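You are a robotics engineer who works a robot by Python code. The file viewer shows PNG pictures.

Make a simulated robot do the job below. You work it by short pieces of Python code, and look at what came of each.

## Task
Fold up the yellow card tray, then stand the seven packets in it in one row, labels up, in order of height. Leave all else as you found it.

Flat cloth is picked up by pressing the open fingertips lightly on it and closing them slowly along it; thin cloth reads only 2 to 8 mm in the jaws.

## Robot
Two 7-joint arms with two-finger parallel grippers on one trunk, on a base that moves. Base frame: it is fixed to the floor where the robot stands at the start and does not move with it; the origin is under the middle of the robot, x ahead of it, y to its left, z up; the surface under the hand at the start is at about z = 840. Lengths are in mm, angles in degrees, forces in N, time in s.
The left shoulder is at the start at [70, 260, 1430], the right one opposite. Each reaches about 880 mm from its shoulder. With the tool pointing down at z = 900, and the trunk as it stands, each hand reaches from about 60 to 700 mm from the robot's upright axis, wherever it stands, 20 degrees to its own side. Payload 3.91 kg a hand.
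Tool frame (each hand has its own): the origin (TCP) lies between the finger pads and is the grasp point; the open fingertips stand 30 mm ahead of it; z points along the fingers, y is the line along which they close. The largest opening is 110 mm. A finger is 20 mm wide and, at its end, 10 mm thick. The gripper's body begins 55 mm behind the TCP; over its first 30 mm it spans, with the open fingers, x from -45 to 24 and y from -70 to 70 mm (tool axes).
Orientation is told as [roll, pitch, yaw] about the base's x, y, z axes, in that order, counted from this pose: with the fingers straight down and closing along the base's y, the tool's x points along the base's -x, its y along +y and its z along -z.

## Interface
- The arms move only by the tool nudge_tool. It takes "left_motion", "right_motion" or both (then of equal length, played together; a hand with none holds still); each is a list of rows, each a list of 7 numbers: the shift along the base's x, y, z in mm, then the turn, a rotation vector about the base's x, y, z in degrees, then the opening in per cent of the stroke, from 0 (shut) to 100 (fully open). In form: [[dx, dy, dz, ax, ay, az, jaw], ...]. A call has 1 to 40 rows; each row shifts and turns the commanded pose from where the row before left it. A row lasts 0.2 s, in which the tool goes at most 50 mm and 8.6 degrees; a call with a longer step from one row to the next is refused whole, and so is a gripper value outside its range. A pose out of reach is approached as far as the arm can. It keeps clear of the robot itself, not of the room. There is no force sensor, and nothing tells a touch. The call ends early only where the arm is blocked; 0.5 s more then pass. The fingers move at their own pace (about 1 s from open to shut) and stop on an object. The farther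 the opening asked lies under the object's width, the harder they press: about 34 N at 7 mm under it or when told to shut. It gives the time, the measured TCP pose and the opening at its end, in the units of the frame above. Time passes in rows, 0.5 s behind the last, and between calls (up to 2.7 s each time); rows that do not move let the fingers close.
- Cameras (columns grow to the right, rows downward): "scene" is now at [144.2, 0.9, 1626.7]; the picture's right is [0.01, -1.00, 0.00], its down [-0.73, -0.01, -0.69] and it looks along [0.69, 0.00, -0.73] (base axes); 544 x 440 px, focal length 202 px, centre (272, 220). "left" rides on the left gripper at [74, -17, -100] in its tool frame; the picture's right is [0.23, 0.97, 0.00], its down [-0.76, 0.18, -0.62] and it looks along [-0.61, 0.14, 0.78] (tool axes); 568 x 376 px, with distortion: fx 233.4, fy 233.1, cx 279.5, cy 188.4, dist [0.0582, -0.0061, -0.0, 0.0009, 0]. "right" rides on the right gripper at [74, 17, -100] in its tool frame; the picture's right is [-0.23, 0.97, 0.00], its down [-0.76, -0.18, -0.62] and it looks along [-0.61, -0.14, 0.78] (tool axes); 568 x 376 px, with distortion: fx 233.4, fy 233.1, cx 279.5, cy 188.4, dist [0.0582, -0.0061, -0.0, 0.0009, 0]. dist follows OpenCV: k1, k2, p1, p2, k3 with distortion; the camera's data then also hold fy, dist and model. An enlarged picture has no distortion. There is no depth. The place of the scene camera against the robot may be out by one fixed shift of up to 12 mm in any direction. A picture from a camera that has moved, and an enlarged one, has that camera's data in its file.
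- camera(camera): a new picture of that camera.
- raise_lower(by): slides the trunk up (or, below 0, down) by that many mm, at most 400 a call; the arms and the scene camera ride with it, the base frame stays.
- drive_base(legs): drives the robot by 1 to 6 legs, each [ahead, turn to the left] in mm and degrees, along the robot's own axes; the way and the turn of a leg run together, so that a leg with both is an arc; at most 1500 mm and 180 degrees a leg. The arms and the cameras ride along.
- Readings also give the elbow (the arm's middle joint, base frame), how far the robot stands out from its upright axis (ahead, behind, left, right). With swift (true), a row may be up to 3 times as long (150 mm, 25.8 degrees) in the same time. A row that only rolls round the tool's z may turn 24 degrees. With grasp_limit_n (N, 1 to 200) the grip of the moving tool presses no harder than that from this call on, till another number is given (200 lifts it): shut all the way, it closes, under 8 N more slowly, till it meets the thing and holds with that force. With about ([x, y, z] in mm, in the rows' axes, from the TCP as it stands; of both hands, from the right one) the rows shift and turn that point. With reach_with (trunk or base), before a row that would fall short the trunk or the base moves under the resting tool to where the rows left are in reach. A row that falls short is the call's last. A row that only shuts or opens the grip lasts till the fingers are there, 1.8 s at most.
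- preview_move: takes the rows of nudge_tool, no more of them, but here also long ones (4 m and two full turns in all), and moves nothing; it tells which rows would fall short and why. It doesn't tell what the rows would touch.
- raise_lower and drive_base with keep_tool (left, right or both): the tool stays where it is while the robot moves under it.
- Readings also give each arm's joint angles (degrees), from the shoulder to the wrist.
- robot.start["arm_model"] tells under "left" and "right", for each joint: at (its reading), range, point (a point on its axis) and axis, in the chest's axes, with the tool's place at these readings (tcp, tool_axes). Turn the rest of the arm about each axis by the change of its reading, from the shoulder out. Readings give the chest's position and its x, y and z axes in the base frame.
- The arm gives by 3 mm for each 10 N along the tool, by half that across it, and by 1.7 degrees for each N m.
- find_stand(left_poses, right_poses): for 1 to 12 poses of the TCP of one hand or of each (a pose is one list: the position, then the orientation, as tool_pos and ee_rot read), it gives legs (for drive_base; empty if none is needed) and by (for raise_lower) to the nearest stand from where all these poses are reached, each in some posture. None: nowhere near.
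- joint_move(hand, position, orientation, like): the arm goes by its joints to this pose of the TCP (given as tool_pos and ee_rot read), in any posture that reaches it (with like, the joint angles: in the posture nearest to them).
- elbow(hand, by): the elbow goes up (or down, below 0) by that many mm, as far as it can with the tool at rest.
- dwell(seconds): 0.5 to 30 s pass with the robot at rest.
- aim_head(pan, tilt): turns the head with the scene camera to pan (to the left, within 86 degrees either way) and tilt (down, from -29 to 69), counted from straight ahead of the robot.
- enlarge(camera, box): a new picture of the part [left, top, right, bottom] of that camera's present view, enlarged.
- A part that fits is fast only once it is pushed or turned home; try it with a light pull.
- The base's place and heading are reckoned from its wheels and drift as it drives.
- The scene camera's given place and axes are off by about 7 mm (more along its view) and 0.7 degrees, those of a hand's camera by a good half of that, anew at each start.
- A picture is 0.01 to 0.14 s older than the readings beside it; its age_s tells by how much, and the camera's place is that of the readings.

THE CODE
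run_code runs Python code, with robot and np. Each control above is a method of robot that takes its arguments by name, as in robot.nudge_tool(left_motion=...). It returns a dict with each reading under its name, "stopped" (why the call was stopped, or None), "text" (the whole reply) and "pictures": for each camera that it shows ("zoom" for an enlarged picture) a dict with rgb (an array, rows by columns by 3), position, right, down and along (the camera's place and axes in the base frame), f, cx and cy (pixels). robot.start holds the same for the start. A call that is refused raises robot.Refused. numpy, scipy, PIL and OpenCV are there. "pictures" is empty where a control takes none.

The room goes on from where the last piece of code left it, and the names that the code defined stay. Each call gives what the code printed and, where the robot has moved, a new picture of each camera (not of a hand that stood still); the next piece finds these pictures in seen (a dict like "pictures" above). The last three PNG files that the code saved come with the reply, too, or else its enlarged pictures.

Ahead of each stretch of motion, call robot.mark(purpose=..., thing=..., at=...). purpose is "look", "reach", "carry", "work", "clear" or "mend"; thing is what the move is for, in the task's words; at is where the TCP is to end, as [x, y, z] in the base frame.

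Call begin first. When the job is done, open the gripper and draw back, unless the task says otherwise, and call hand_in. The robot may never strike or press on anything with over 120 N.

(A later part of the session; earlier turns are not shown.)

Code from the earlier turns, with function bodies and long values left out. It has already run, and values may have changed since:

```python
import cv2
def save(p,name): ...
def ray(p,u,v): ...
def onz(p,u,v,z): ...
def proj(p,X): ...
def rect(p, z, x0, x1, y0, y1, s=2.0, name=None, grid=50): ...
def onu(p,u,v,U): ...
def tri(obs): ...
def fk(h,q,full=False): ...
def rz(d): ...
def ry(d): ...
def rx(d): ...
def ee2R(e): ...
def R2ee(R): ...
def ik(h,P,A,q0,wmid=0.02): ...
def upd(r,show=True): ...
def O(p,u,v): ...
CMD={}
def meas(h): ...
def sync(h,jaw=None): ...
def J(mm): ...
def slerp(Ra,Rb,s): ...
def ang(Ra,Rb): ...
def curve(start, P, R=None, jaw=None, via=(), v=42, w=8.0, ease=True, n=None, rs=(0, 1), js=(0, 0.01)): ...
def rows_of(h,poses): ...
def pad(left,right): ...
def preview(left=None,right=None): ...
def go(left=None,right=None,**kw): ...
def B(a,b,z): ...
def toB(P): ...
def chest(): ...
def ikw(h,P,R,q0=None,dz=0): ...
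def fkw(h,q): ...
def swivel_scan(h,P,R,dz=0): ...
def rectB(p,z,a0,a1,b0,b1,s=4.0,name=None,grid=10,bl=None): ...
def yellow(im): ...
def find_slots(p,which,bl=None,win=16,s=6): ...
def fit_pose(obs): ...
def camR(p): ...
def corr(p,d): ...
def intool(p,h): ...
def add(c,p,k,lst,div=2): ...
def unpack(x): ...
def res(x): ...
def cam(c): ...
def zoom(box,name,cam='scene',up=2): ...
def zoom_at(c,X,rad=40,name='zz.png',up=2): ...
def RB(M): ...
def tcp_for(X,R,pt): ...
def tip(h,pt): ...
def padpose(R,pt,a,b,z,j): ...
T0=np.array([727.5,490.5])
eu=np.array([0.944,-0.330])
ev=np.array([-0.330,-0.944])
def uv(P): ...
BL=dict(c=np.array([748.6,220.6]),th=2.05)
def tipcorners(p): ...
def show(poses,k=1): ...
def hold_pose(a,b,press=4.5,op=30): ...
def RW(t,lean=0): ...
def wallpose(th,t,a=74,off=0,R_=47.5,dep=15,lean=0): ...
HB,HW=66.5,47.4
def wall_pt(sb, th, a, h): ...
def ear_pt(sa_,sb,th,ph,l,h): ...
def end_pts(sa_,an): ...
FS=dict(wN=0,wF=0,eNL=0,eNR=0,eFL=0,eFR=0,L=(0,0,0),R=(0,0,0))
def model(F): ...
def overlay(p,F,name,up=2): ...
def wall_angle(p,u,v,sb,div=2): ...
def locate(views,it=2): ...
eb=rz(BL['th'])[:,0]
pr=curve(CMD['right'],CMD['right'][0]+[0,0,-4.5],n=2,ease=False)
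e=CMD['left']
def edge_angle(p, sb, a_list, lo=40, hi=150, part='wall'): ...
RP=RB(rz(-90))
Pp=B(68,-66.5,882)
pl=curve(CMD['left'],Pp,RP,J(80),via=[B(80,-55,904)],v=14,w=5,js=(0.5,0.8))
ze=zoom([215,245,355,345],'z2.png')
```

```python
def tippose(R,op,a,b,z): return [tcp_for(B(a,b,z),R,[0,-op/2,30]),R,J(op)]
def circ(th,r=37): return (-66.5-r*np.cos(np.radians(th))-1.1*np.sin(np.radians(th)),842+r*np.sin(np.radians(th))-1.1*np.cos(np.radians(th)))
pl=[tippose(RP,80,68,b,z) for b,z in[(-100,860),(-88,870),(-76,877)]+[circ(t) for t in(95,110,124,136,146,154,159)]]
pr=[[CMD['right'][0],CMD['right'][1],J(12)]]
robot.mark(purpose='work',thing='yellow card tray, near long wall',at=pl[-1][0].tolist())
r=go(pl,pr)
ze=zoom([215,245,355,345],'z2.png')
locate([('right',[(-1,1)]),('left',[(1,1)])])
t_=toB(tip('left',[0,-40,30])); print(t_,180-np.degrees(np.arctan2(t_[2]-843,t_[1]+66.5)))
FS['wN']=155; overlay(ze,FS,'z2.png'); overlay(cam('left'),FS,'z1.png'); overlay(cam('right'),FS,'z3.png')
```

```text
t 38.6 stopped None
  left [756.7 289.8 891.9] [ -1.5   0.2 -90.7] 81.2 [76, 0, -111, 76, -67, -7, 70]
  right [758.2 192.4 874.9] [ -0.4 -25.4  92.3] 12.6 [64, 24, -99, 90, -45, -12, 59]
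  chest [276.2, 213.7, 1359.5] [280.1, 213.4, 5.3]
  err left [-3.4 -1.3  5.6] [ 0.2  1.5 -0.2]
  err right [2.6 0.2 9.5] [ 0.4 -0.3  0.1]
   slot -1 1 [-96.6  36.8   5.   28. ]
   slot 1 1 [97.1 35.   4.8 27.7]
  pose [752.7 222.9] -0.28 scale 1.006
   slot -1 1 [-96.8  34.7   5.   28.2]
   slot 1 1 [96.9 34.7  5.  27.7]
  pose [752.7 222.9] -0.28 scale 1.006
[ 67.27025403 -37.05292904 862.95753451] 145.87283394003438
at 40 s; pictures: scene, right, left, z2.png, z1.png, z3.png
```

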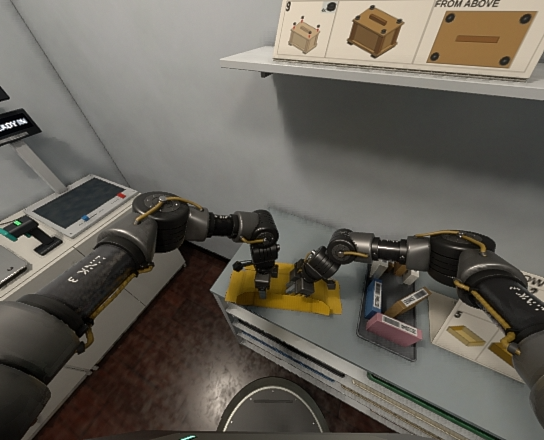

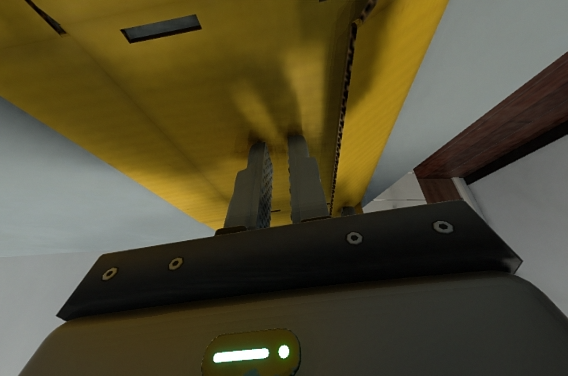

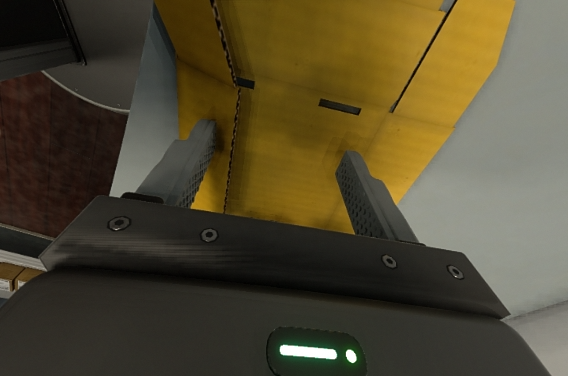

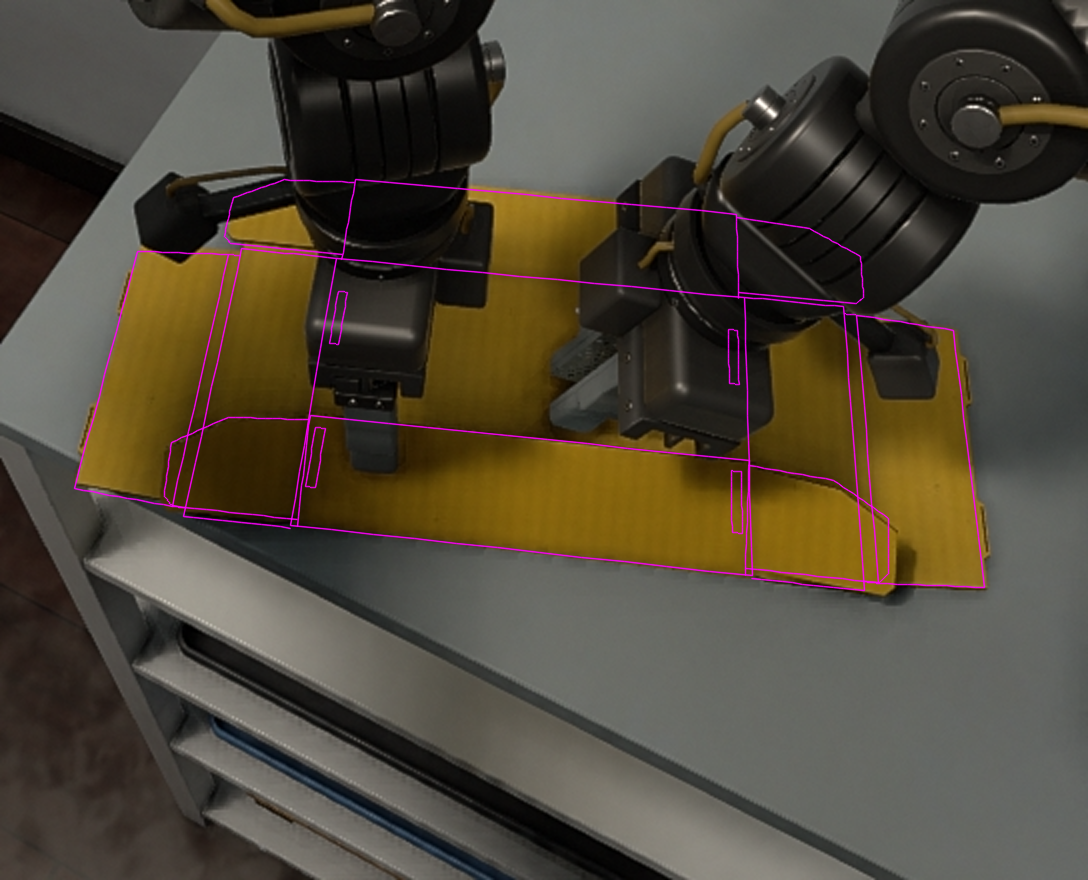

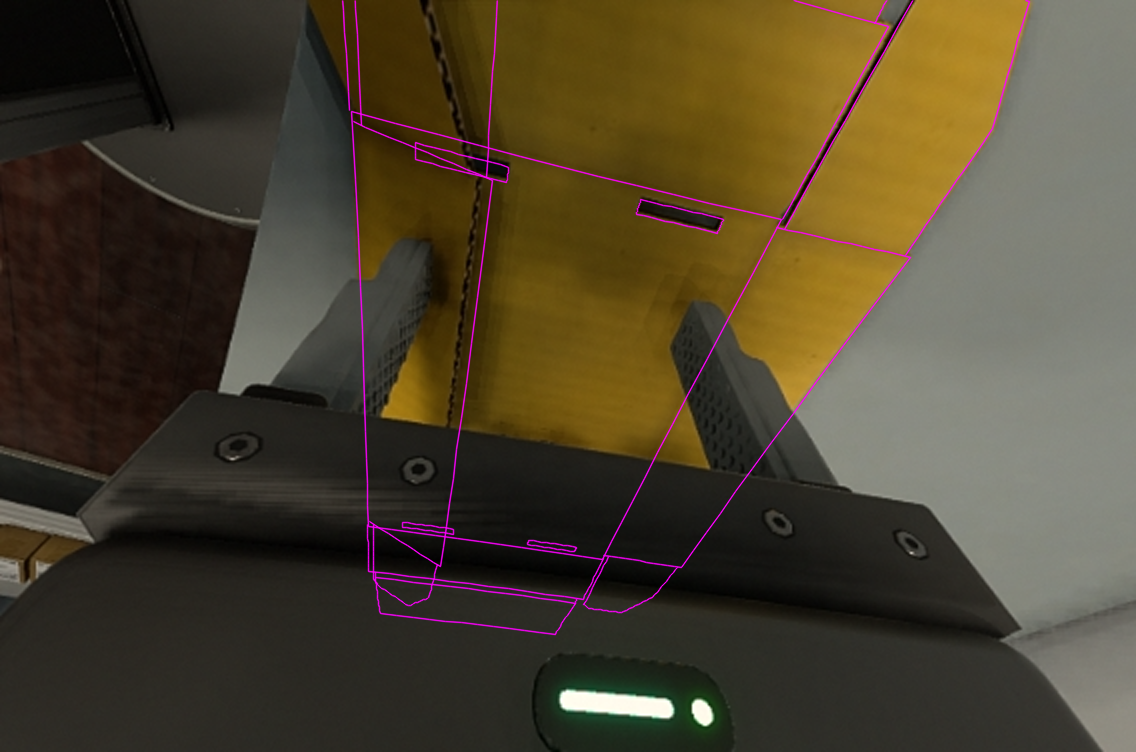

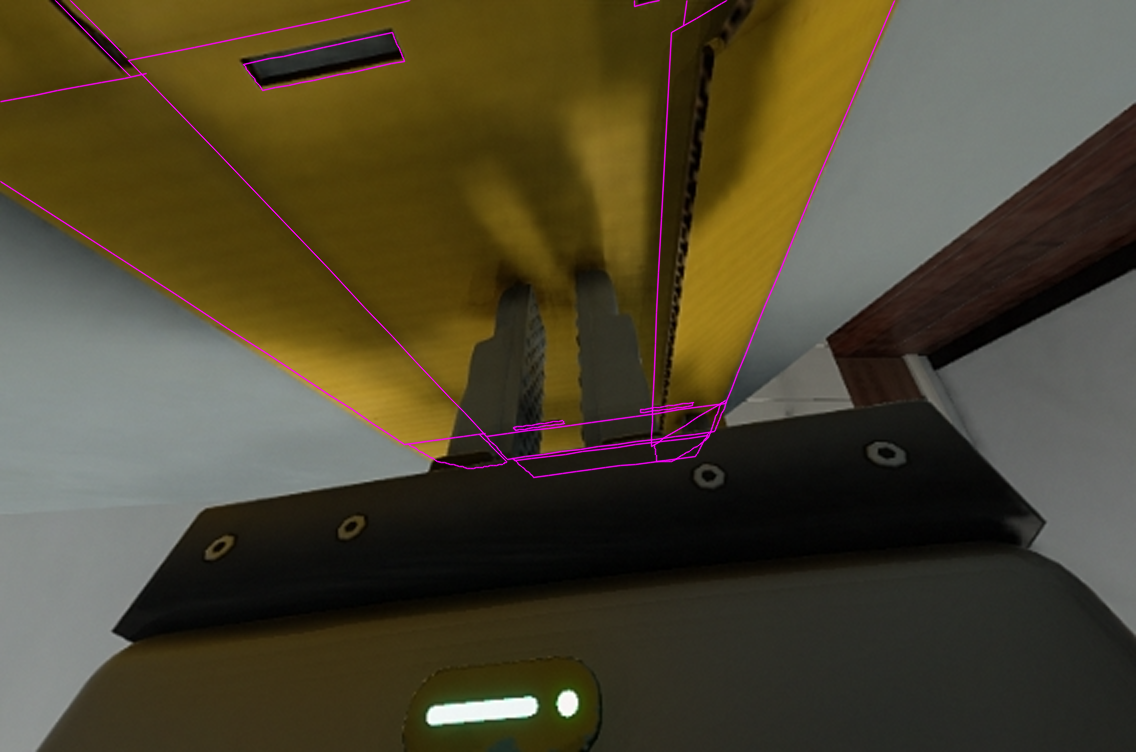

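```python
RP=RB(rz(-90))
Pp=B(68,-66.5,882)
robot.mark(purpose='reach',thing='yellow card tray, near long wall',at=Pp.tolist())
pl=curve(CMD['left'],Pp,RP,J(60),via=[B(68,-10,912),B(68,-55,915)],v=16,w=5,js=(0.7,0.9))
r=go(pl)
ze=zoom([215,245,355,345],'z2.png')
locate([('right',[(-1,1)]),('left',[(1,1),(1,-1)])])
pl0=cam('left')
print(edge_angle(pl0,-1,np.linspace(40,95,60),50,110))
FS['wN']=80; overlay(ze,FS,'z2.png'); overlay(pl0,FS,'z1.png')
```

```text
t 41.9 stopped None
  left [683.8 288.7 881.9] [  0.    0.3 -90. ] 60.3 [72, 3, -111, 92, -69, -18, 84]
  right [758.4 192.5 874.9] [ -0.1 -25.7  92.1] 12.6 [64, 24, -99, 90, -46, -12, 59]
  chest [276.4, 214.6, 1360.2] [280.1, 213.4, 5.3]
  err left [-2.7 -2.6 -0.1] [ 0.3 -0.   0.3]
  err right [2.8 0.3 9.5] [ 0.7 -0.1  0. ]
   slot -1 1 [-96.1  35.9   5.   27.8]
   slot 1 1 [96.8 35.4  4.8 27.3]
   slot 1 -1 [ 97.3 -33.9   5.   28. ]
  pose [753.6 223.5] -0.22 scale 1.003
   slot -1 1 [-96.7  34.8   5.2  27.8]
   slot 1 1 [96.2 34.7  5.  27.3]
   slot 1 -1 [ 96.8 -34.8   5.   27.8]
  pose [753.6 223.5] -0.23 scale 1.003
(np.float64(85.5), 8.0)
at 42 s; pictures: scene, left, zz.png, z2.png, z1.png
```

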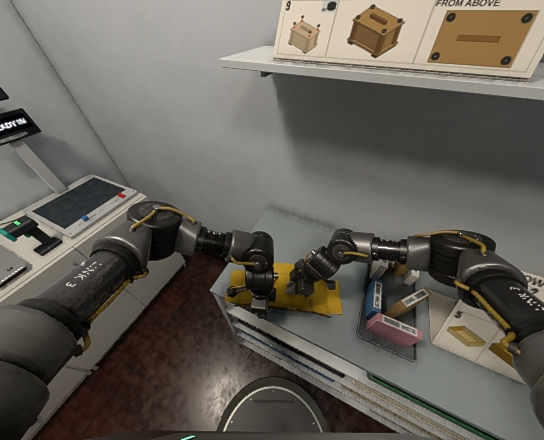

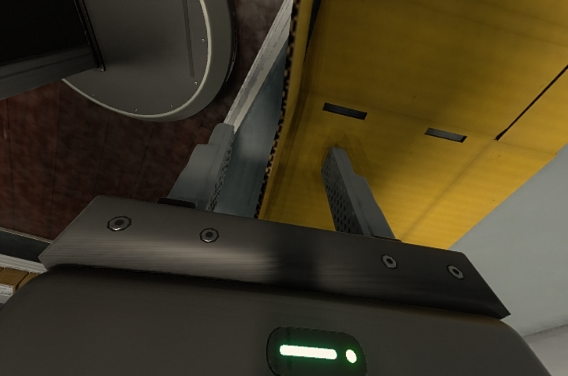

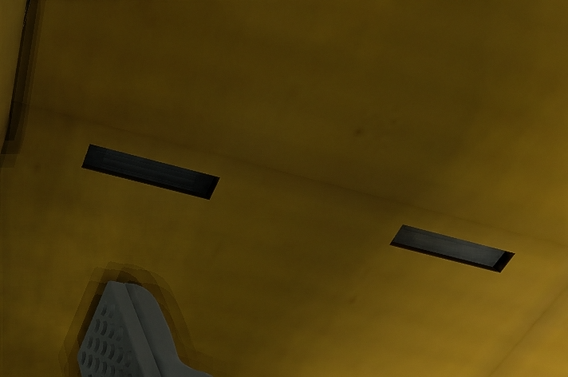

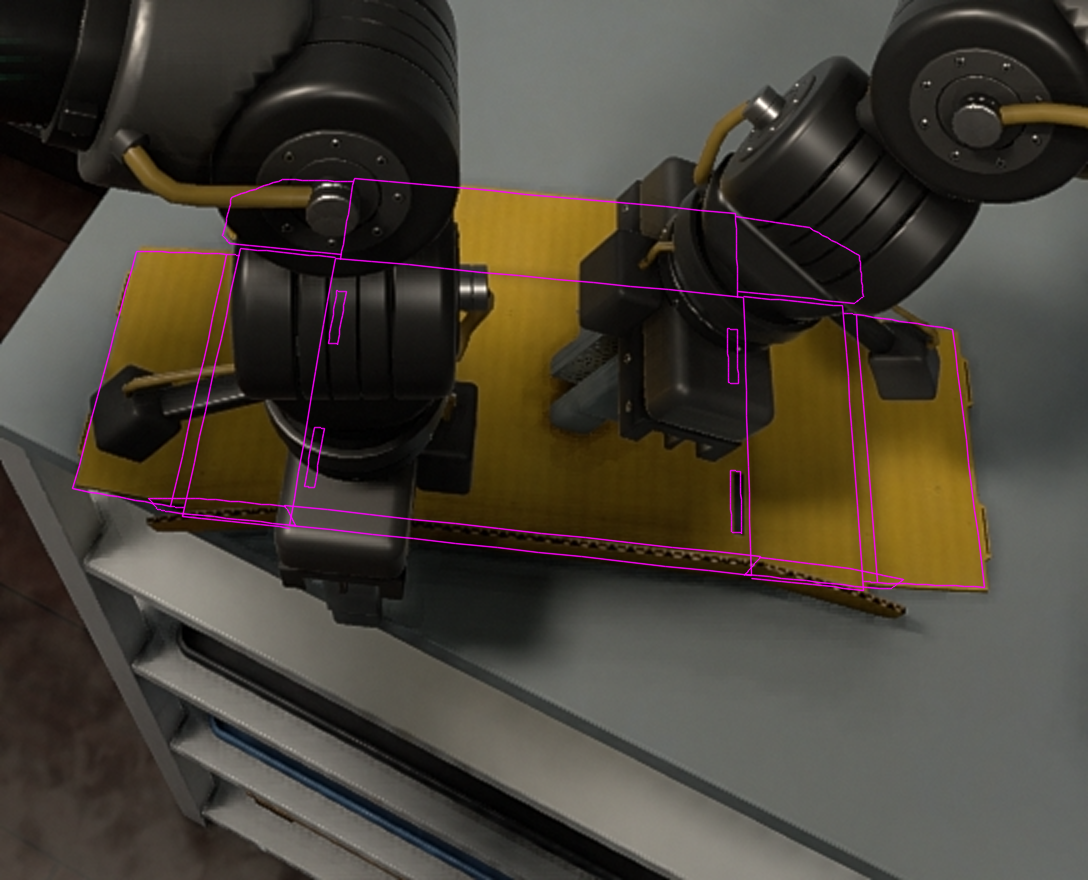

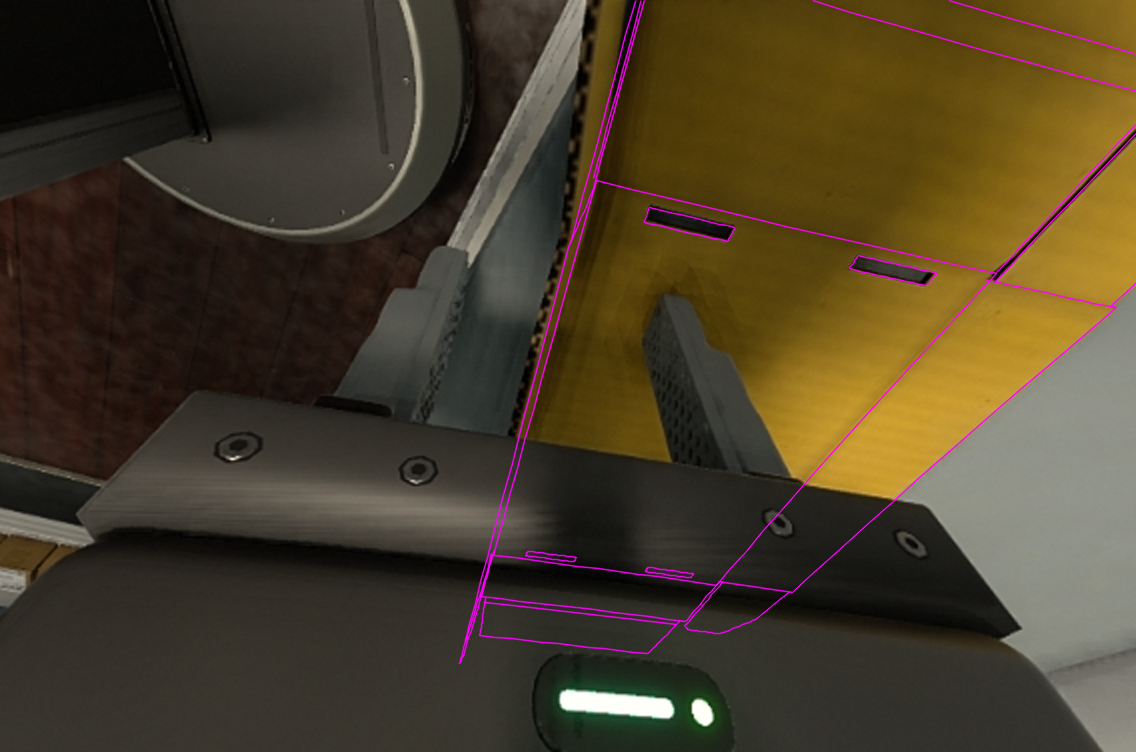

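```python
sync('left')
def tab(u,v): return T0+u*eu+v*ev
def moved(P,R,c_new,dth):
    c=np.r_[BL['c'],0]; return rz(dth)@(P-c)+np.r_[c_new,0],rz(dth)@R
def turn_path(start,P1,dth,via,n,rs=(0,1)):
    ps=curve(start,P1,via=via,n=n); s=np.linspace(0,1,n+1)[1:]
    f=np.clip((s-rs[0])/(rs[1]-rs[0]),0,1); 
    # trapezoid in speed
    g=np.linspace(0,1,201); sp=np.minimum(1,np.minimum(g,1-g)/0.08+0.15); cum=np.r_[0,np.cumsum((sp[1:]+sp[:-1])/2)]; f=np.interp(f,g,cum/cum[-1])
    return [[p[0],rz(dth*x)@start[1],p[2]] for p,x in zip(ps,f)]
CN=tab(85,172); dth=-199.3-BL['th']
Pg=B(67,-66.5,882); Rg=RB(rz(-90))
P1,R1=moved(Pg,Rg,CN,dth); print(CN,P1,R2ee(R1))
pl=[[Pg,Rg,0]]*6
pl+=curve(pl[-1],Pg+[0,5,55],n=3,ease=False)
pl+=turn_path(pl[-1],P1+[0,0,50],dth,[Pg+[10,35,105],P1+[-20,60,105]],26)
pl+=curve(pl[-1],P1,n=4)
P0=CMD['right'][0]
pr=[CMD['right']]*3+curve(CMD['right'],np.array([735,-10,1020.]),jaw=J(30),via=[P0+[0,-10,110]],v=45,js=(0.3,0.4))
print(len(pl),max(ang(a[1],b[1]) for a,b in zip(pl[:-1],pl[1:])))
preview(pl,pr)
BLs=dict(BL); BL.update(c=CN,th=-19.3)
for dz in(0,70):
  for a in(45,75):
    for lean in(15,25):
        p=wallpose(0,40,off=7,lean=lean,a=a); 
        q,e,m=ikw('left',p[0]+[-20,0,25],p[1],[46,30,-114,115,26,-55,-8],dz=dz); print(dz,a,lean,round(e,1),round(m),q.round())
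BL.update(BLs)
```

```text
[750.98  300.082] [791.59829897 214.86812913 882.        ] [ 0.   0.  70.7]
39 8.126760347667677
39 rows: every row is in reach
0 45 15 0.0 24 [ 22.  42. -62. 120. -26. -46. -16.]
0 45 25 0.0 28 [ 24.  45. -62. 116. -30. -30. -13.]
0 75 15 0.0 25 [ 19.  44. -56. 119. -30. -41. -16.]
0 75 25 0.0 29 [ 22.  47. -56. 115. -33. -25. -14.]
70 45 15 0.0 36 [ 13.  38. -59. 108. -16. -38. -31.]
70 45 25 0.0 40 [ 16.  40. -58. 104. -25. -24. -27.]
70 75 15 0.0 37 [ 20.  43. -68. 107. -14. -34. -26.]
70 75 25 0.0 42 [ 21.  44. -63. 102. -23. -19. -24.]
at 42 s; pictures: scene
```

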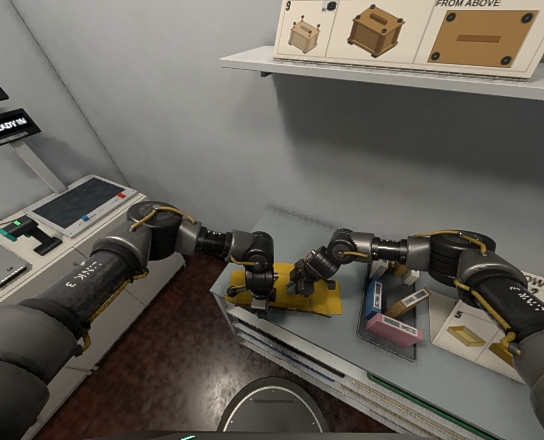

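```python
robot.mark(purpose='carry',thing='yellow card tray',at=P1.tolist())
pl=[[Pg,Rg,0]]*8
pl+=curve(pl[-1],Pg+[0,8,68],n=4)
pr=[CMD['right']]*3+curve(CMD['right'],np.array([735,-10,1020.]),jaw=J(30),via=[P0+[0,-10,110]],v=45,js=(0.3,0.4))
r=go(pl,pr)
ze=zoom([205,235,365,350],'z2.png')
```

```text
t 45.3 stopped None
  left [690.  300.9 949.6] [  0.1  -0.1 -90.4] 2.4 [82, 5, -110, 102, -71, -13, 91]
  right [ 733.6   -9.6 1019.2] [  0.2 -25.   92. ] 29.7 [78, 58, -95, 118, -57, -1, 60]
  chest [280.5, 213.7, 1362.5] [280.1, 213.4, 5.3]
  err left [ 2.6  2.2 -0.4] [-0.1 -0.1 -0.2]
  err right [-1.4  0.4 -0.8] [-0.   0.2  0. ]
at 45 s; pictures: scene, right, left, z2.png
```

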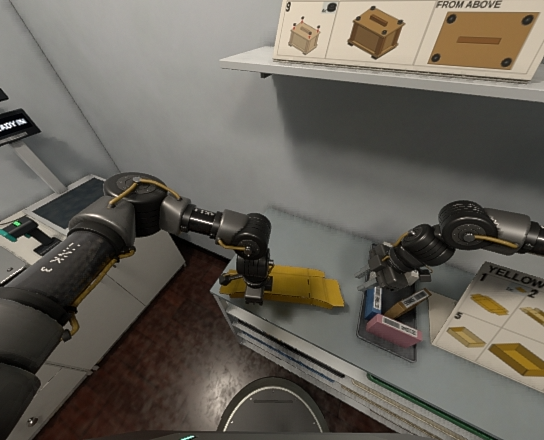

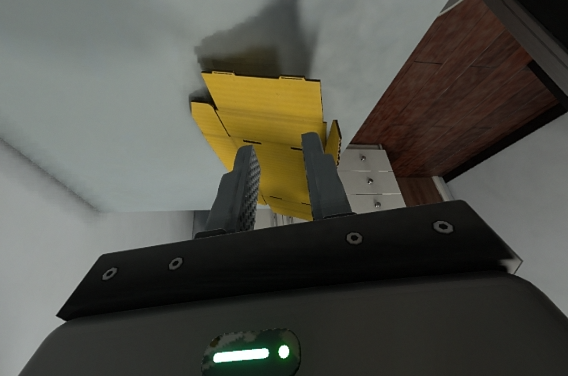

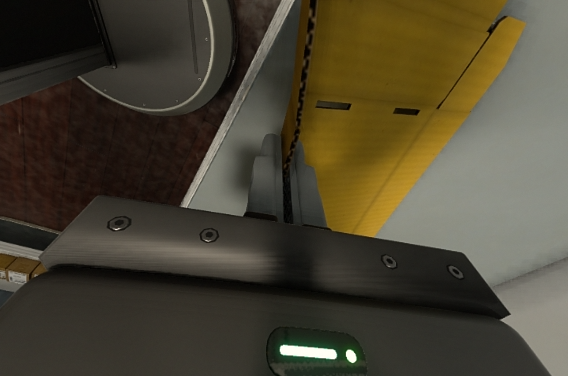

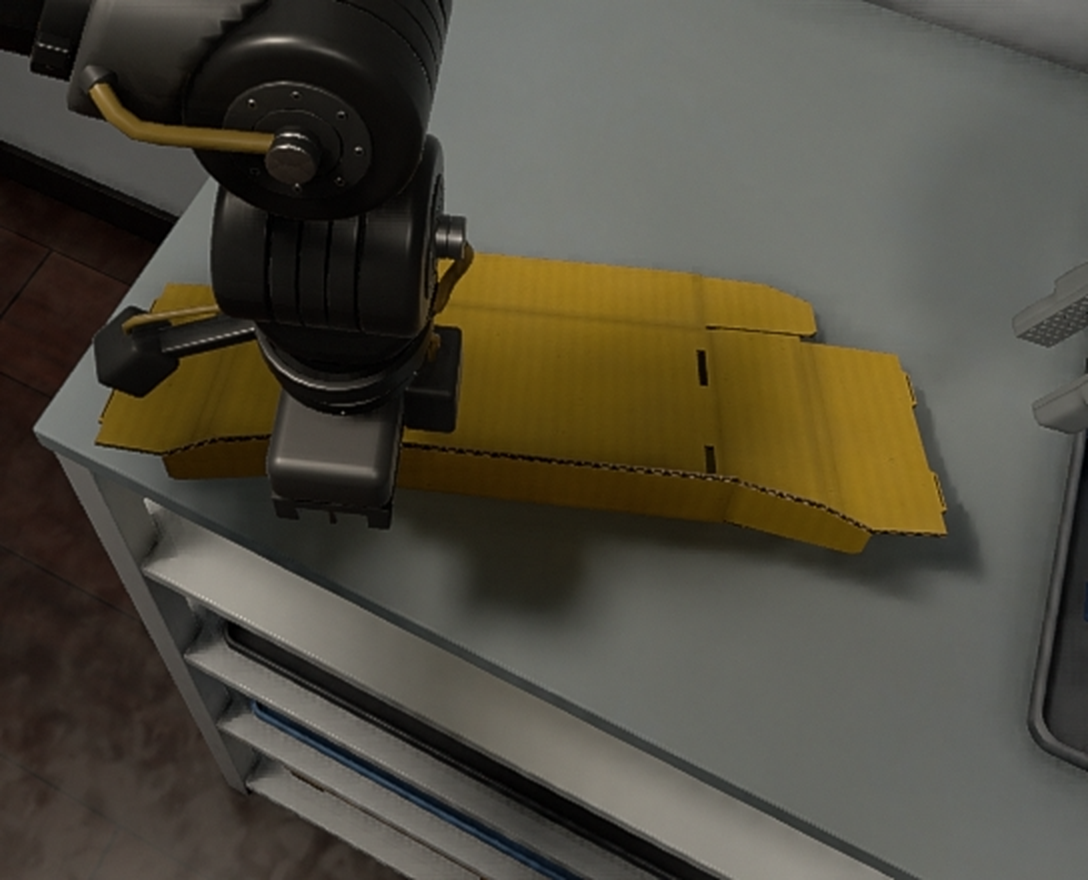

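```python
zr=zoom([180,55,360,175],'z1.png','right')
pr0=cam('right'); pl0=cam('left')
for k,o in dict(tipNR=[O(ze,945,533),(pr0,321,81)],tipFR=[O(ze,897,354),(pr0,202,72)]).items():
    X,e=tri(o); print(k,X.round(1),toB(X).round(1),e)
zl_=zoom([240,0,440,230],'z3.png','left')
```

```text
tipNR [694.   28.6 909. ] [-195.1  -58.8  909. ] [1.0, 1.0]
tipFR [806.1  27.6 863.8] [-195.7   53.3  863.8] [1.1, 1.1]
at 45 s; pictures: z1.png, z3.png
```

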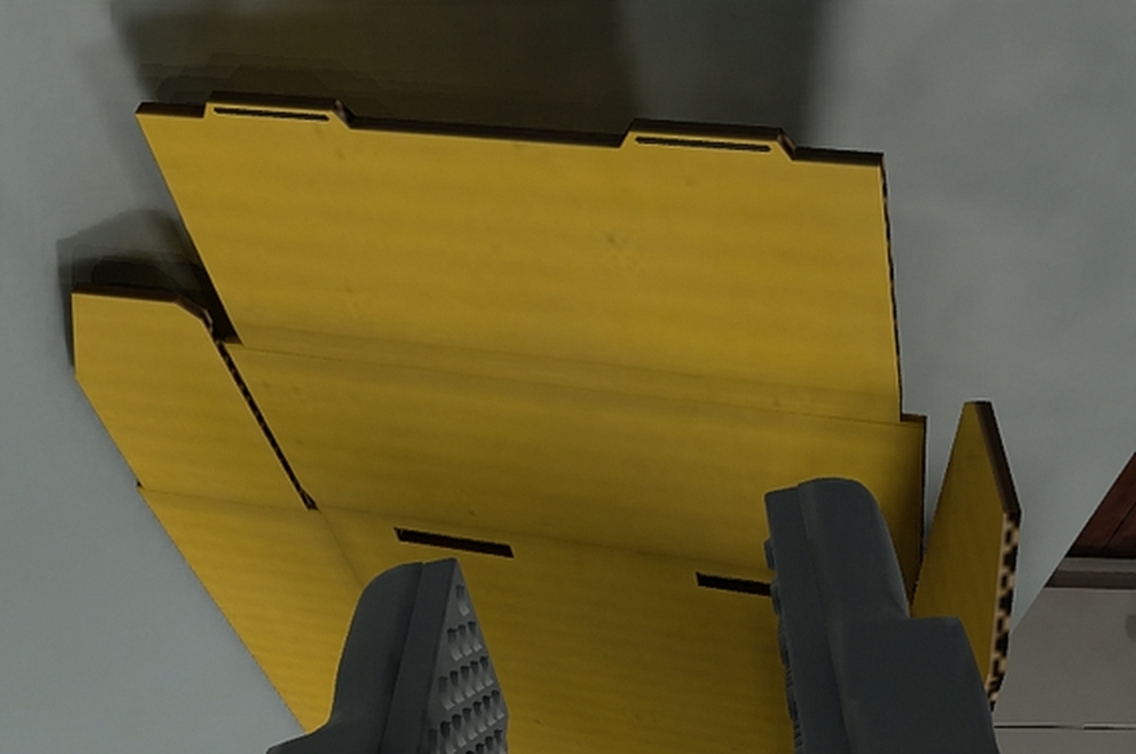

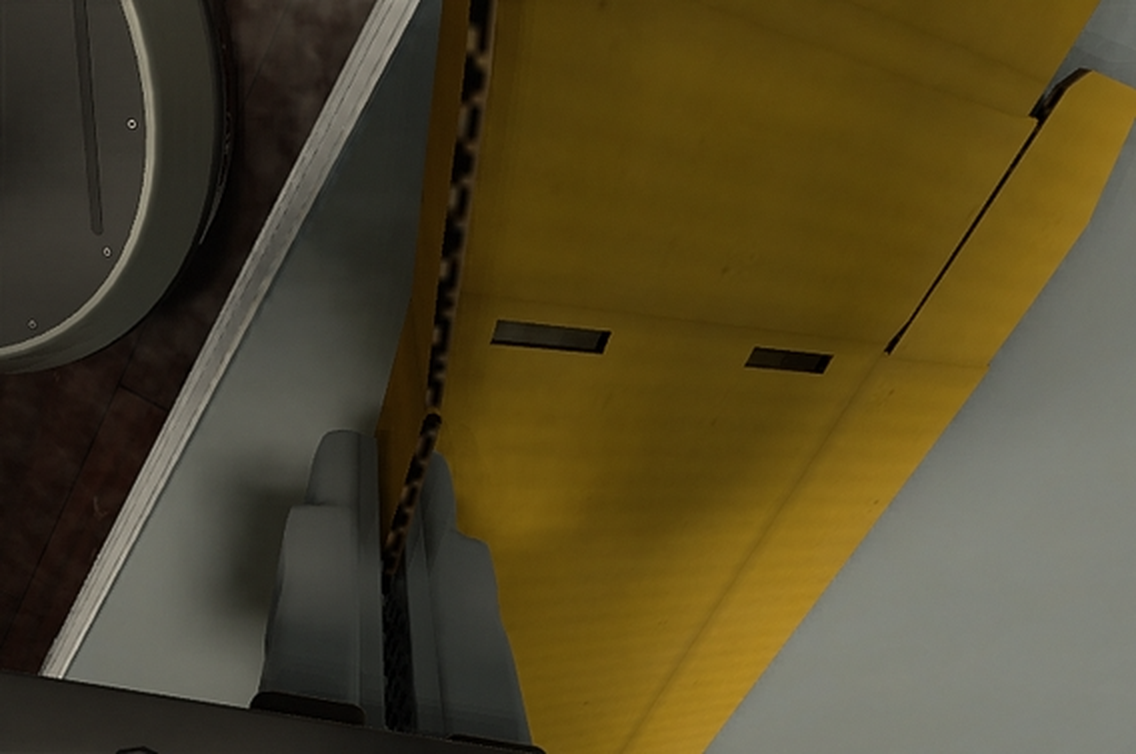

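```python
sync('left',0); sync('right')
st=CMD['left']
pl=curve(st,st[0]+[0,3,22],n=1)
pl+=turn_path(pl[-1],P1+[0,0,82],dth,[st[0]+[10,35,45],P1+[-20,60,110]],26)
pl+=curve(pl[-1],P1+[0,0,0.5],Rg_end:=R1,n=6)
r=go(pl)
BL.update(c=CN,th=-19.3); FS.update(wN=0,wF=90)
locate([('left',[(-1,1),(-1,-1)]),('scene',[(1,1),(1,-1)])])
ze=zoom([175,225,335,355],'z2.png'); overlay(ze,FS,'z2.png')
```

```text
t 52.8 stopped None
  left [791.  214.7 883.1] [-0.1 -0.1 70.6] 2.4 [79, -16, -125, 58, -57, 6, -126]
  right [ 733.9   -9.8 1018.9] [  0.3 -25.   92. ] 29.7 [78, 58, -95, 118, -58, 0, 60]
  chest [280.3, 213.5, 1357.5] [280.1, 213.4, 5.3]
  err left [-0.6 -0.2  0.6] [ 0.1 -0.1 -0.1]
  err right [ 0.3 -0.2 -0.3] [-0.   0.1  0. ]
   slot -1 1 [-93.3  35.3   5.   28.2]
   slot -1 -1 [-93.3 -34.6   4.8  27.8]
   slot 1 1 [97.8 36.7  4.7 27.8]
   slot 1 -1 [ 97.8 -33.5   4.8  27.8]
  pose [752.7 301.9] -19.64 scale 0.994
   slot -1 1 [-95.3  34.9   5.   28. ]
   slot -1 -1 [-95.8 -35.    5.   27.8]
   slot 1 1 [95.8 35.2  4.8 27.8]
   slot 1 -1 [ 95.4 -34.9   4.8  27.7]
  pose [752.7 301.9] -19.65 scale 0.994
at 53 s; pictures: scene, left, zz.png, z2.png
```

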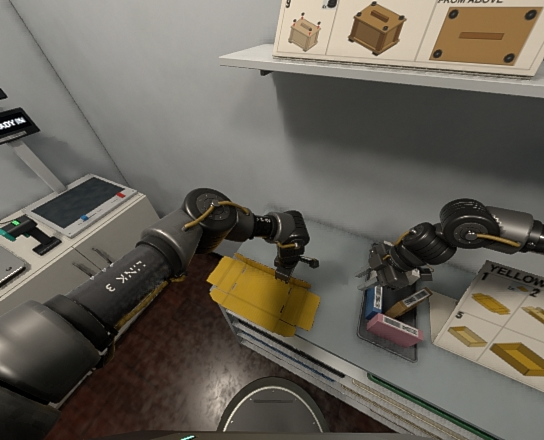

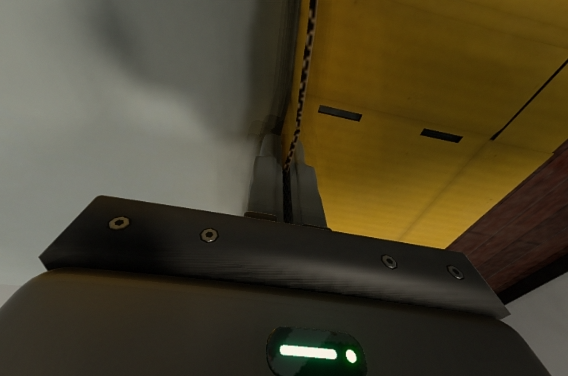

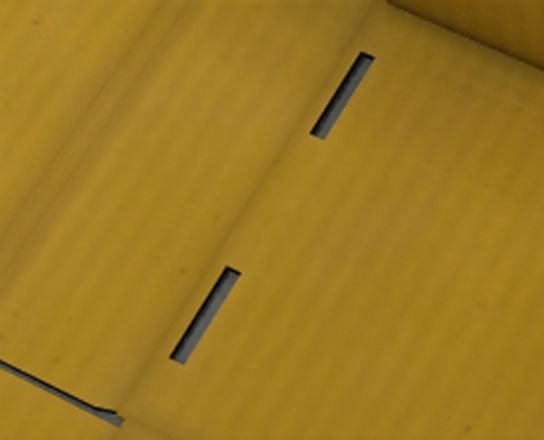

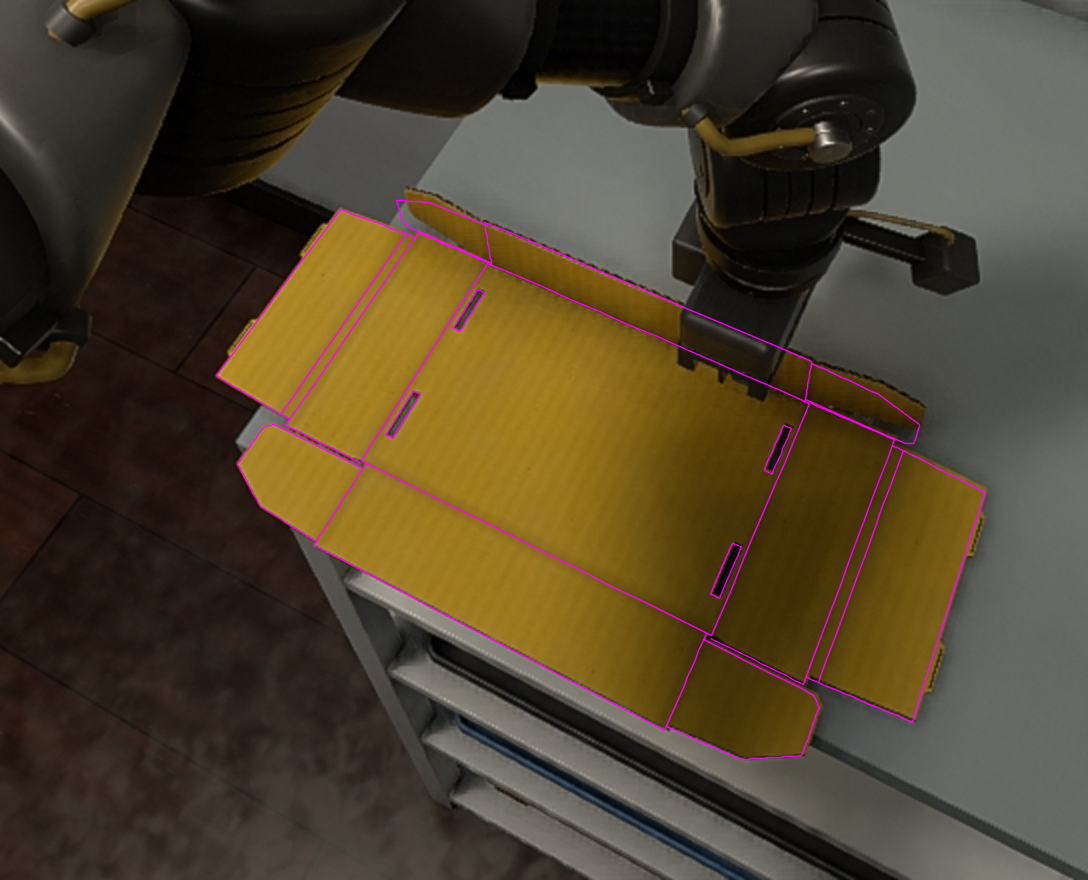

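```python
def wallpose(th,t,a=35,off=0,R_=47.5,dep=15,lean=25,op=50):
    n=np.array([np.cos(np.radians(t)),np.sin(np.radians(t))])
    e=np.array([-66.5-R_*np.cos(np.radians(th)),842+R_*np.sin(np.radians(th))])-off*n
    return [tcp_for(B(a,e[0],e[1]),RW(t,lean),[0,-op/2,30-dep]),RW(t,lean),J(op)]
def trap(n,e=0.08):
    g=np.linspace(0,1,201); sp=np.minimum(1,np.minimum(g,1-g)/e+0.15); cum=np.r_[0,np.cumsum((sp[1:]+sp[:-1])/2)]
    return np.interp(np.linspace(0,1,n+1)[1:],g,cum/cum[-1])
def spin_to(start,P,R,jaw,dth,via,n,tilt=(0.3,1.0),js=(0,0.01)):
    # roll about the tool's z by dth (about the vertical at the start) while leaning over to R
    ps=curve(start,P,jaw=jaw,via=via,n=n,js=js); Rv=rz(dth)@start[1]; f=trap(n); out=[]
    for p,x,s in zip(ps,f,np.linspace(0,1,n+1)[1:]):
        L=slerp(np.eye(3),R@Rv.T,np.clip((s-tilt[0])/(tilt[1]-tilt[0]),0,1)); out.append([p[0],L@rz(dth*x)@start[1],p[2]])
    return out
def maxstep(h,ps):
    rw=np.array(rows_of(h,ps)); return np.linalg.norm(rw[:,:3],axis=1).max().round(1),np.linalg.norm(rw[:,3:6],axis=1).max().round(2)
pre=wallpose(0,40,off=7)
n40=rz(BL['th'])@np.array([np.sin(np.radians(40)),0,-np.cos(np.radians(40))])
back=pre[0]-n40*32
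st=CMD['left']
pl=[[st[0],st[1],J(40)]]+curve([st[0],st[1],J(40)],st[0]+[0,0,55],n=2,ease=False)
pl+=spin_to(pl[-1],back,pre[1],J(50),180,[B(-45,50,985),B(60,-130,985),back-n40*40],25,tilt=(0.15,0.95))
pl+=curve(pl[-1],pre[0],n=3,ease=False)
hp=hold_pose(-28,8,press=7.5,op=12)
pr=[CMD['right']]*14+curve(CMD['right'],hp[0]+[0,0,14],hp[1],hp[2],via=[B(-90,0,1015),hp[0]+[0,-15,90]],n=12)
pr+=curve(pr[-1],hp[0],n=4,ease=False)
print(maxstep('left',pl),maxstep('right',pr)); show(pl,2)
for a_,b_ in list(zip(pl,pr))[14::2]: print(toB(a_[0]).round(),toB(b_[0]).round(),np.linalg.norm(a_[0]-b_[0]).round())
arc=[wallpose(th,t,off=o) for th,t,o in[(0,40,1),(7,37,0),(16,34,0),(26,29,0),(37,23,0),(48,18,0),(60,12,0),(72,6,0),(84,0,0)]]
preview(pl+arc,pr)
```

```text
(np.float64(27.5), np.float64(7.64)) (np.float64(31.2), np.float64(3.02))
  tcp [-69.  66. 882.] low [-58.7  85.9 852.5] j 36
  tcp [-69.  66. 937.] low [-58.7  85.9 907.5] j 36
  tcp [-60.  57. 950.] low [-45.6  79.6 919.7] j 45
  tcp [-47.  39. 959.] low [-52.8   3.5 928.8] j 45
  tcp [-34.  20. 964.] low [-50.1 -11.3 932.7] j 45
  tcp [-22.  -1. 967.] low [-46.9 -24.7 935.6] j 45
  tcp [-10. -21. 968.] low [ 22.1 -11.  934.8] j 45
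  tcp [  2. -42. 967.] low [ 31.5 -38.5 930.5] j 45
  tcp [ 12. -63. 963.] low [ 37.8 -65.5 923.8] j 45
  tcp [ 22. -84. 958.] low [ 41.  -91.3 915.1] j 45
  tcp [  31. -105.  949.] low [  41.3 -115.1  904.3] j 45
  tcp [  38. -123.  936.] low [  38.4 -135.6  890.6] j 45
  tcp [  42. -136.  916.] low [  49.1 -139.1  869.9] j 45
  tcp [  41. -133.  893.] low [  39.5 -138.6  846.6] j 45
  tcp [  41. -123.  880.] low [  37.7 -129.3  833.8] j 45
  tcp [  41. -109.  864.] low [  37.7 -115.6  817.4] j 45
[  2. -42. 967.] [-285.   81. 1019.] 317.0
[ 12. -63. 963.] [-227.   58. 1015.] 274.0
[ 22. -84. 958.] [-169.   38. 1006.] 232.0
[  31. -105.  949.] [-112.   21.  988.] 194.0
[  38. -123.  936.] [-62.  12. 952.] 169.0
[  42. -136.  916.] [-35.   9. 896.] 165.0
[  41. -133.  893.] [-32.   8. 877.] 160.0
[  41. -123.  880.] [-32.   8. 870.] 150.0
40 rows: every row is in reach
at 53 s; pictures: scene
```

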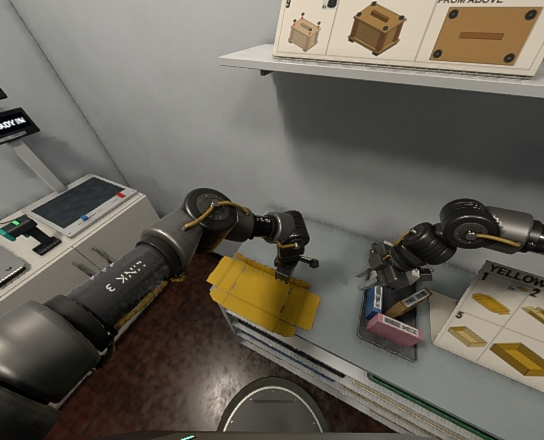

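```python
robot.mark(purpose='reach',thing='yellow card tray, second long wall',at=pre[0].tolist())
r=go(pl,pr)
locate([('right',[(-1,1),(-1,-1)]),('left',[(1,1),(1,-1)])])
FS['wF']=77
ze=zoom([175,225,335,355],'z2.png'); overlay(ze,FS,'z2.png')
za=zoom_at('left',[tip('left',[0,-25,20])],40,'z1.png')
print(toB(tip('left',[0,-25,15])))
```

```text
t 60.4 stopped None
  left [662.4 376.7 864.9] [  43.   -18.6 -126.5] 50.0 [36, 46, -89, 110, -9, -24, -15]
  right [750.9 269.8 873.4] [  0.  -25.2  70.4] 11.8 [62, 14, -98, 89, -45, -28, 85]
  chest [279.5, 213.2, 1359.4] [280.1, 213.4, 5.3]
  err left [-1.6 -0.7  0.9] [ 0.1 -0.3 -0.1]
  err right [1.3 0.4 6.5] [ 0.2 -0.1  0.1]
   slot -1 1 [-96.5  35.5   5.2  28.5]
   slot 1 -1 [ 96.6 -35.9   4.7  27.5]
  pose [752.5 302. ] -19.18 scale 1.005
   slot -1 1 [-96.8  34.9   5.2  28.3]
   slot 1 -1 [ 96.8 -34.9   4.8  27.5]
  pose [752.5 302. ] -19.18 scale 1.005
[  34.8402165  -119.99573346  838.34327844]
at 60 s; pictures: scene, right, left, zz.png, z2.png, z1.png
```

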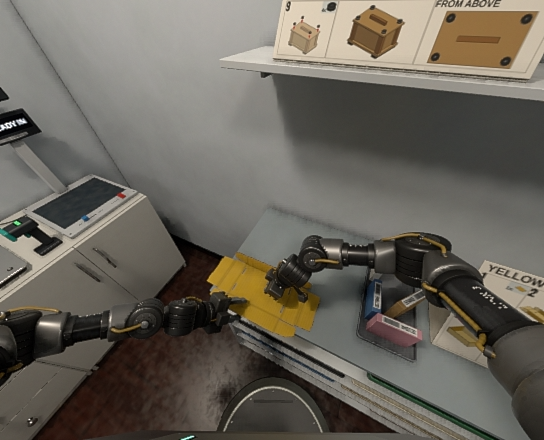

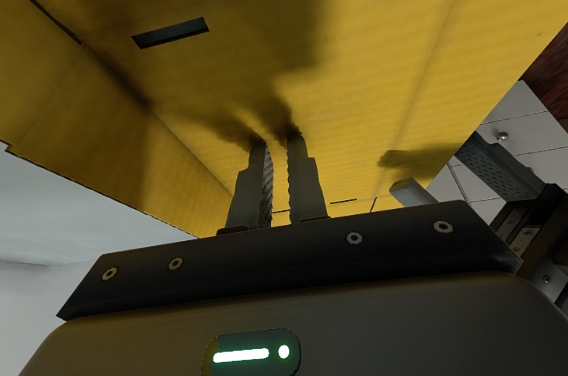

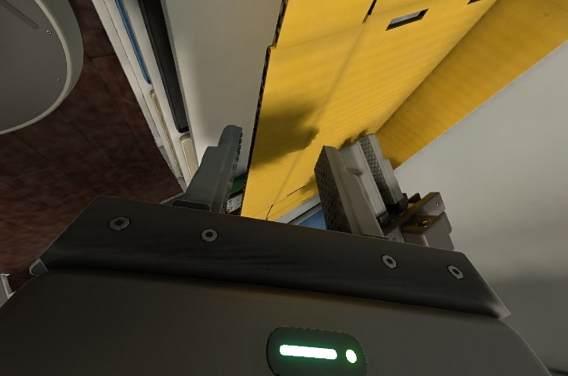

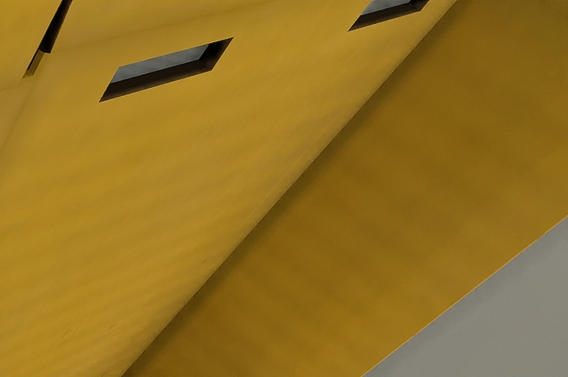

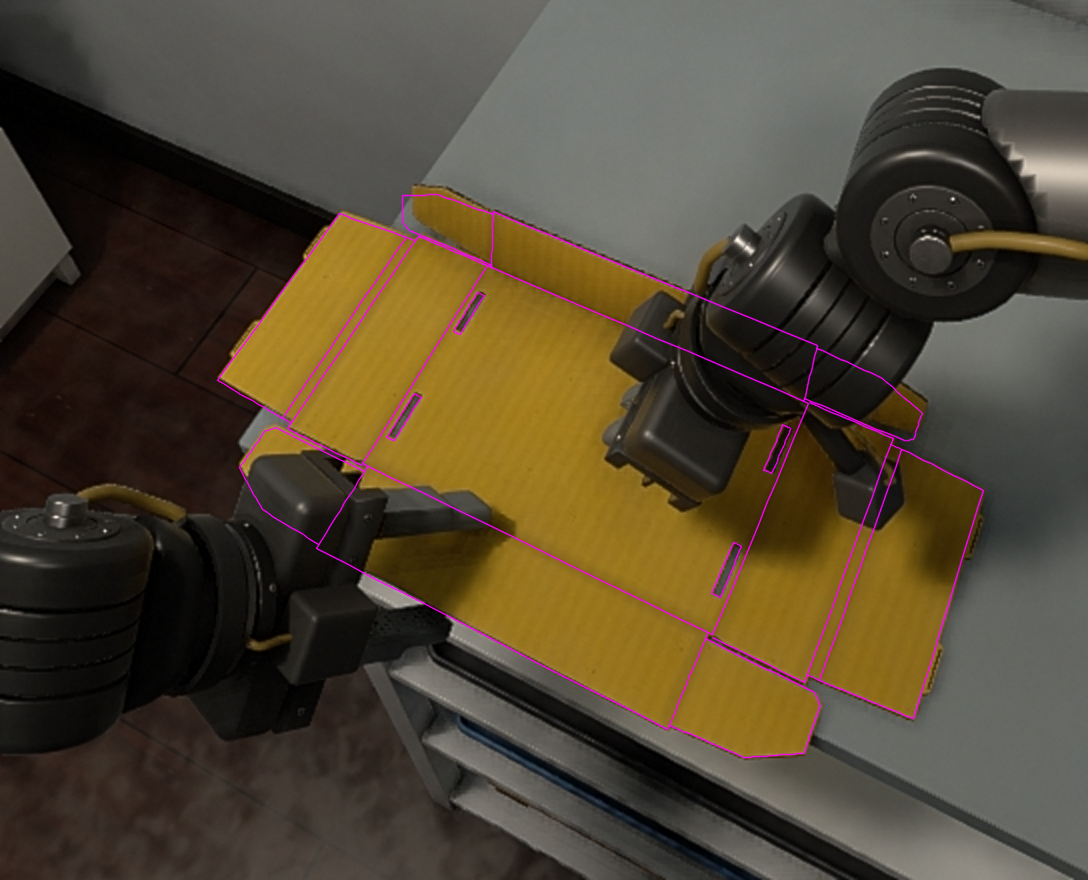

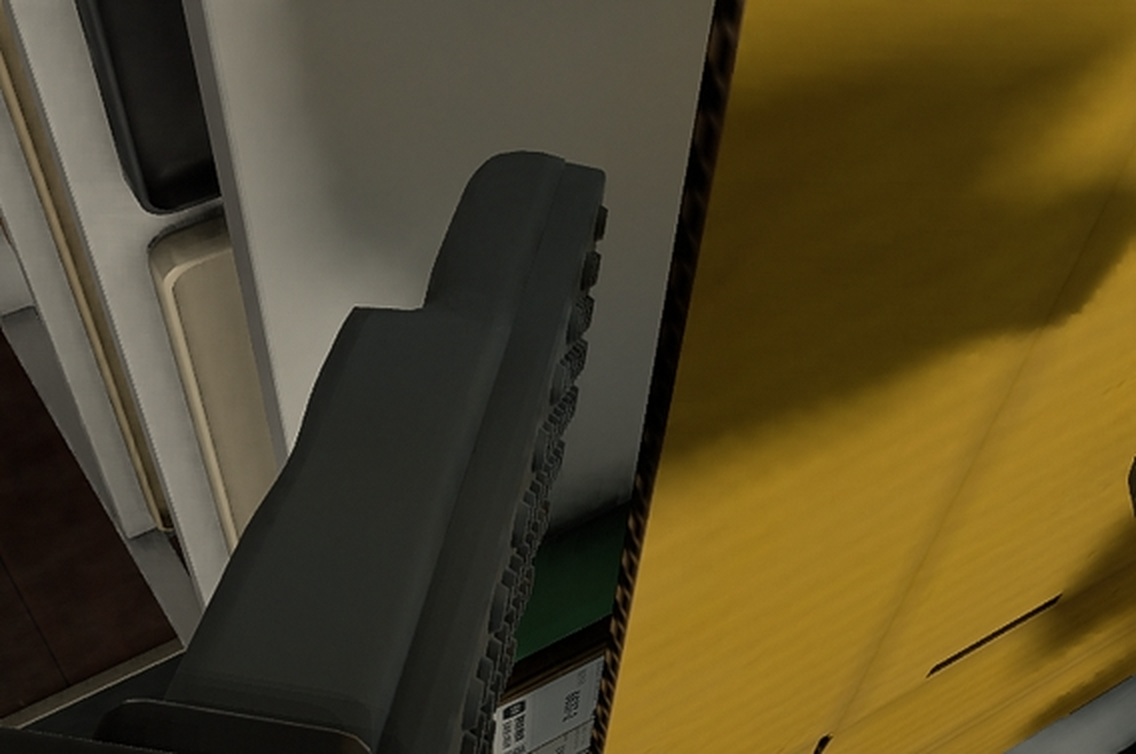

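```python
sync('left')
arc=[wallpose(th,t,off=o) for th,t,o in[(0,40,1),(7,37,0),(16,34,0),(26,29,0),(37,23,0),(48,18,0),(60,12,0),(72,6,0),(84,0,0)]]
Rl=RW(0,25)
arc+=[[tcp_for(B(37.7,*circ(t,r_)),Rl,[10,-25,30]),Rl,J(50)] for t,r_ in((96,33),(111,35),(125,37),(137,37),(147,37),(154,37),(158,37))]
print(maxstep('left',arc)); show(arc[7:])
robot.mark(purpose='work',thing='yellow card tray, second long wall',at=arc[-1][0].tolist())
r=go(arc)
locate([('right',[(-1,1)]),('left',[(1,1)])])
t_=toB(tip('left',[10,-25,30])); print(t_,180-np.degrees(np.arctan2(t_[2]-843,t_[1]+66.5)))
FS['wN']=147
ze=zoom([175,225,335,355],'z2.png'); overlay(ze,FS,'z2.png'); overlay(cam('left'),FS,'z1.png'); overlay(cam('right'),FS,'z3.png')
```

```text
(np.float64(11.3), np.float64(6.0))
  tcp [ 41. -58. 903.] low [ 37.7 -89.3 868.4] j 45
  tcp [ 41. -46. 903.] low [ 37.7 -71.5 871.4] j 45
  tcp [ 41. -39. 906.] low [ 37.7 -64.1 874.9] j 45
  tcp [ 41. -30. 906.] low [ 37.7 -55.  875.1] j 45
  tcp [ 41. -21. 904.] low [ 37.7 -46.2 872.9] j 45
  tcp [ 41. -15. 899.] low [ 37.7 -40.2 868. ] j 45
  tcp [ 41. -11. 894.] low [ 37.7 -36.1 863.1] j 45
  tcp [ 41.  -9. 891.] low [ 37.7 -33.7 859.2] j 45
  tcp [ 41.  -8. 888.] low [ 37.7 -32.6 856.9] j 45
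t 63.9 stopped None
  left [756.8 344.9 893.3] [  -1.7  -25.3 -108.5] 51.5 [65, 20, -91, 76, -64, 3, 27]
  right [752.4 268.4 875. ] [ -0.6 -25.4  70.4] 11.5 [62, 14, -99, 88, -45, -28, 84]
  chest [277.2, 214.2, 1361.5] [280.1, 213.4, 5.3]
  err left [-2.1  1.4  5. ] [ 0.2  1.6 -0. ]
  err right [ 2.8 -1.   8.1] [ 0.2 -0.6 -0.2]
   slot -1 1 [-95.4  35.6   5.8  28.3]
   slot 1 1 [95.9 41.4  5.8 27.8]
  pose [756.5 302. ] -20.92 scale 0.994
   slot -1 1 [-95.7  34.7   5.   28.2]
   slot 1 1 [95.7 34.7  5.2 27.7]
  pose [756.5 302. ] -20.91 scale 0.994
[ 35.65751758 -40.79266996 862.5864009 ] 142.69624389573016
at 65 s; pictures: scene, left, z2.png, z1.png, z3.png
```

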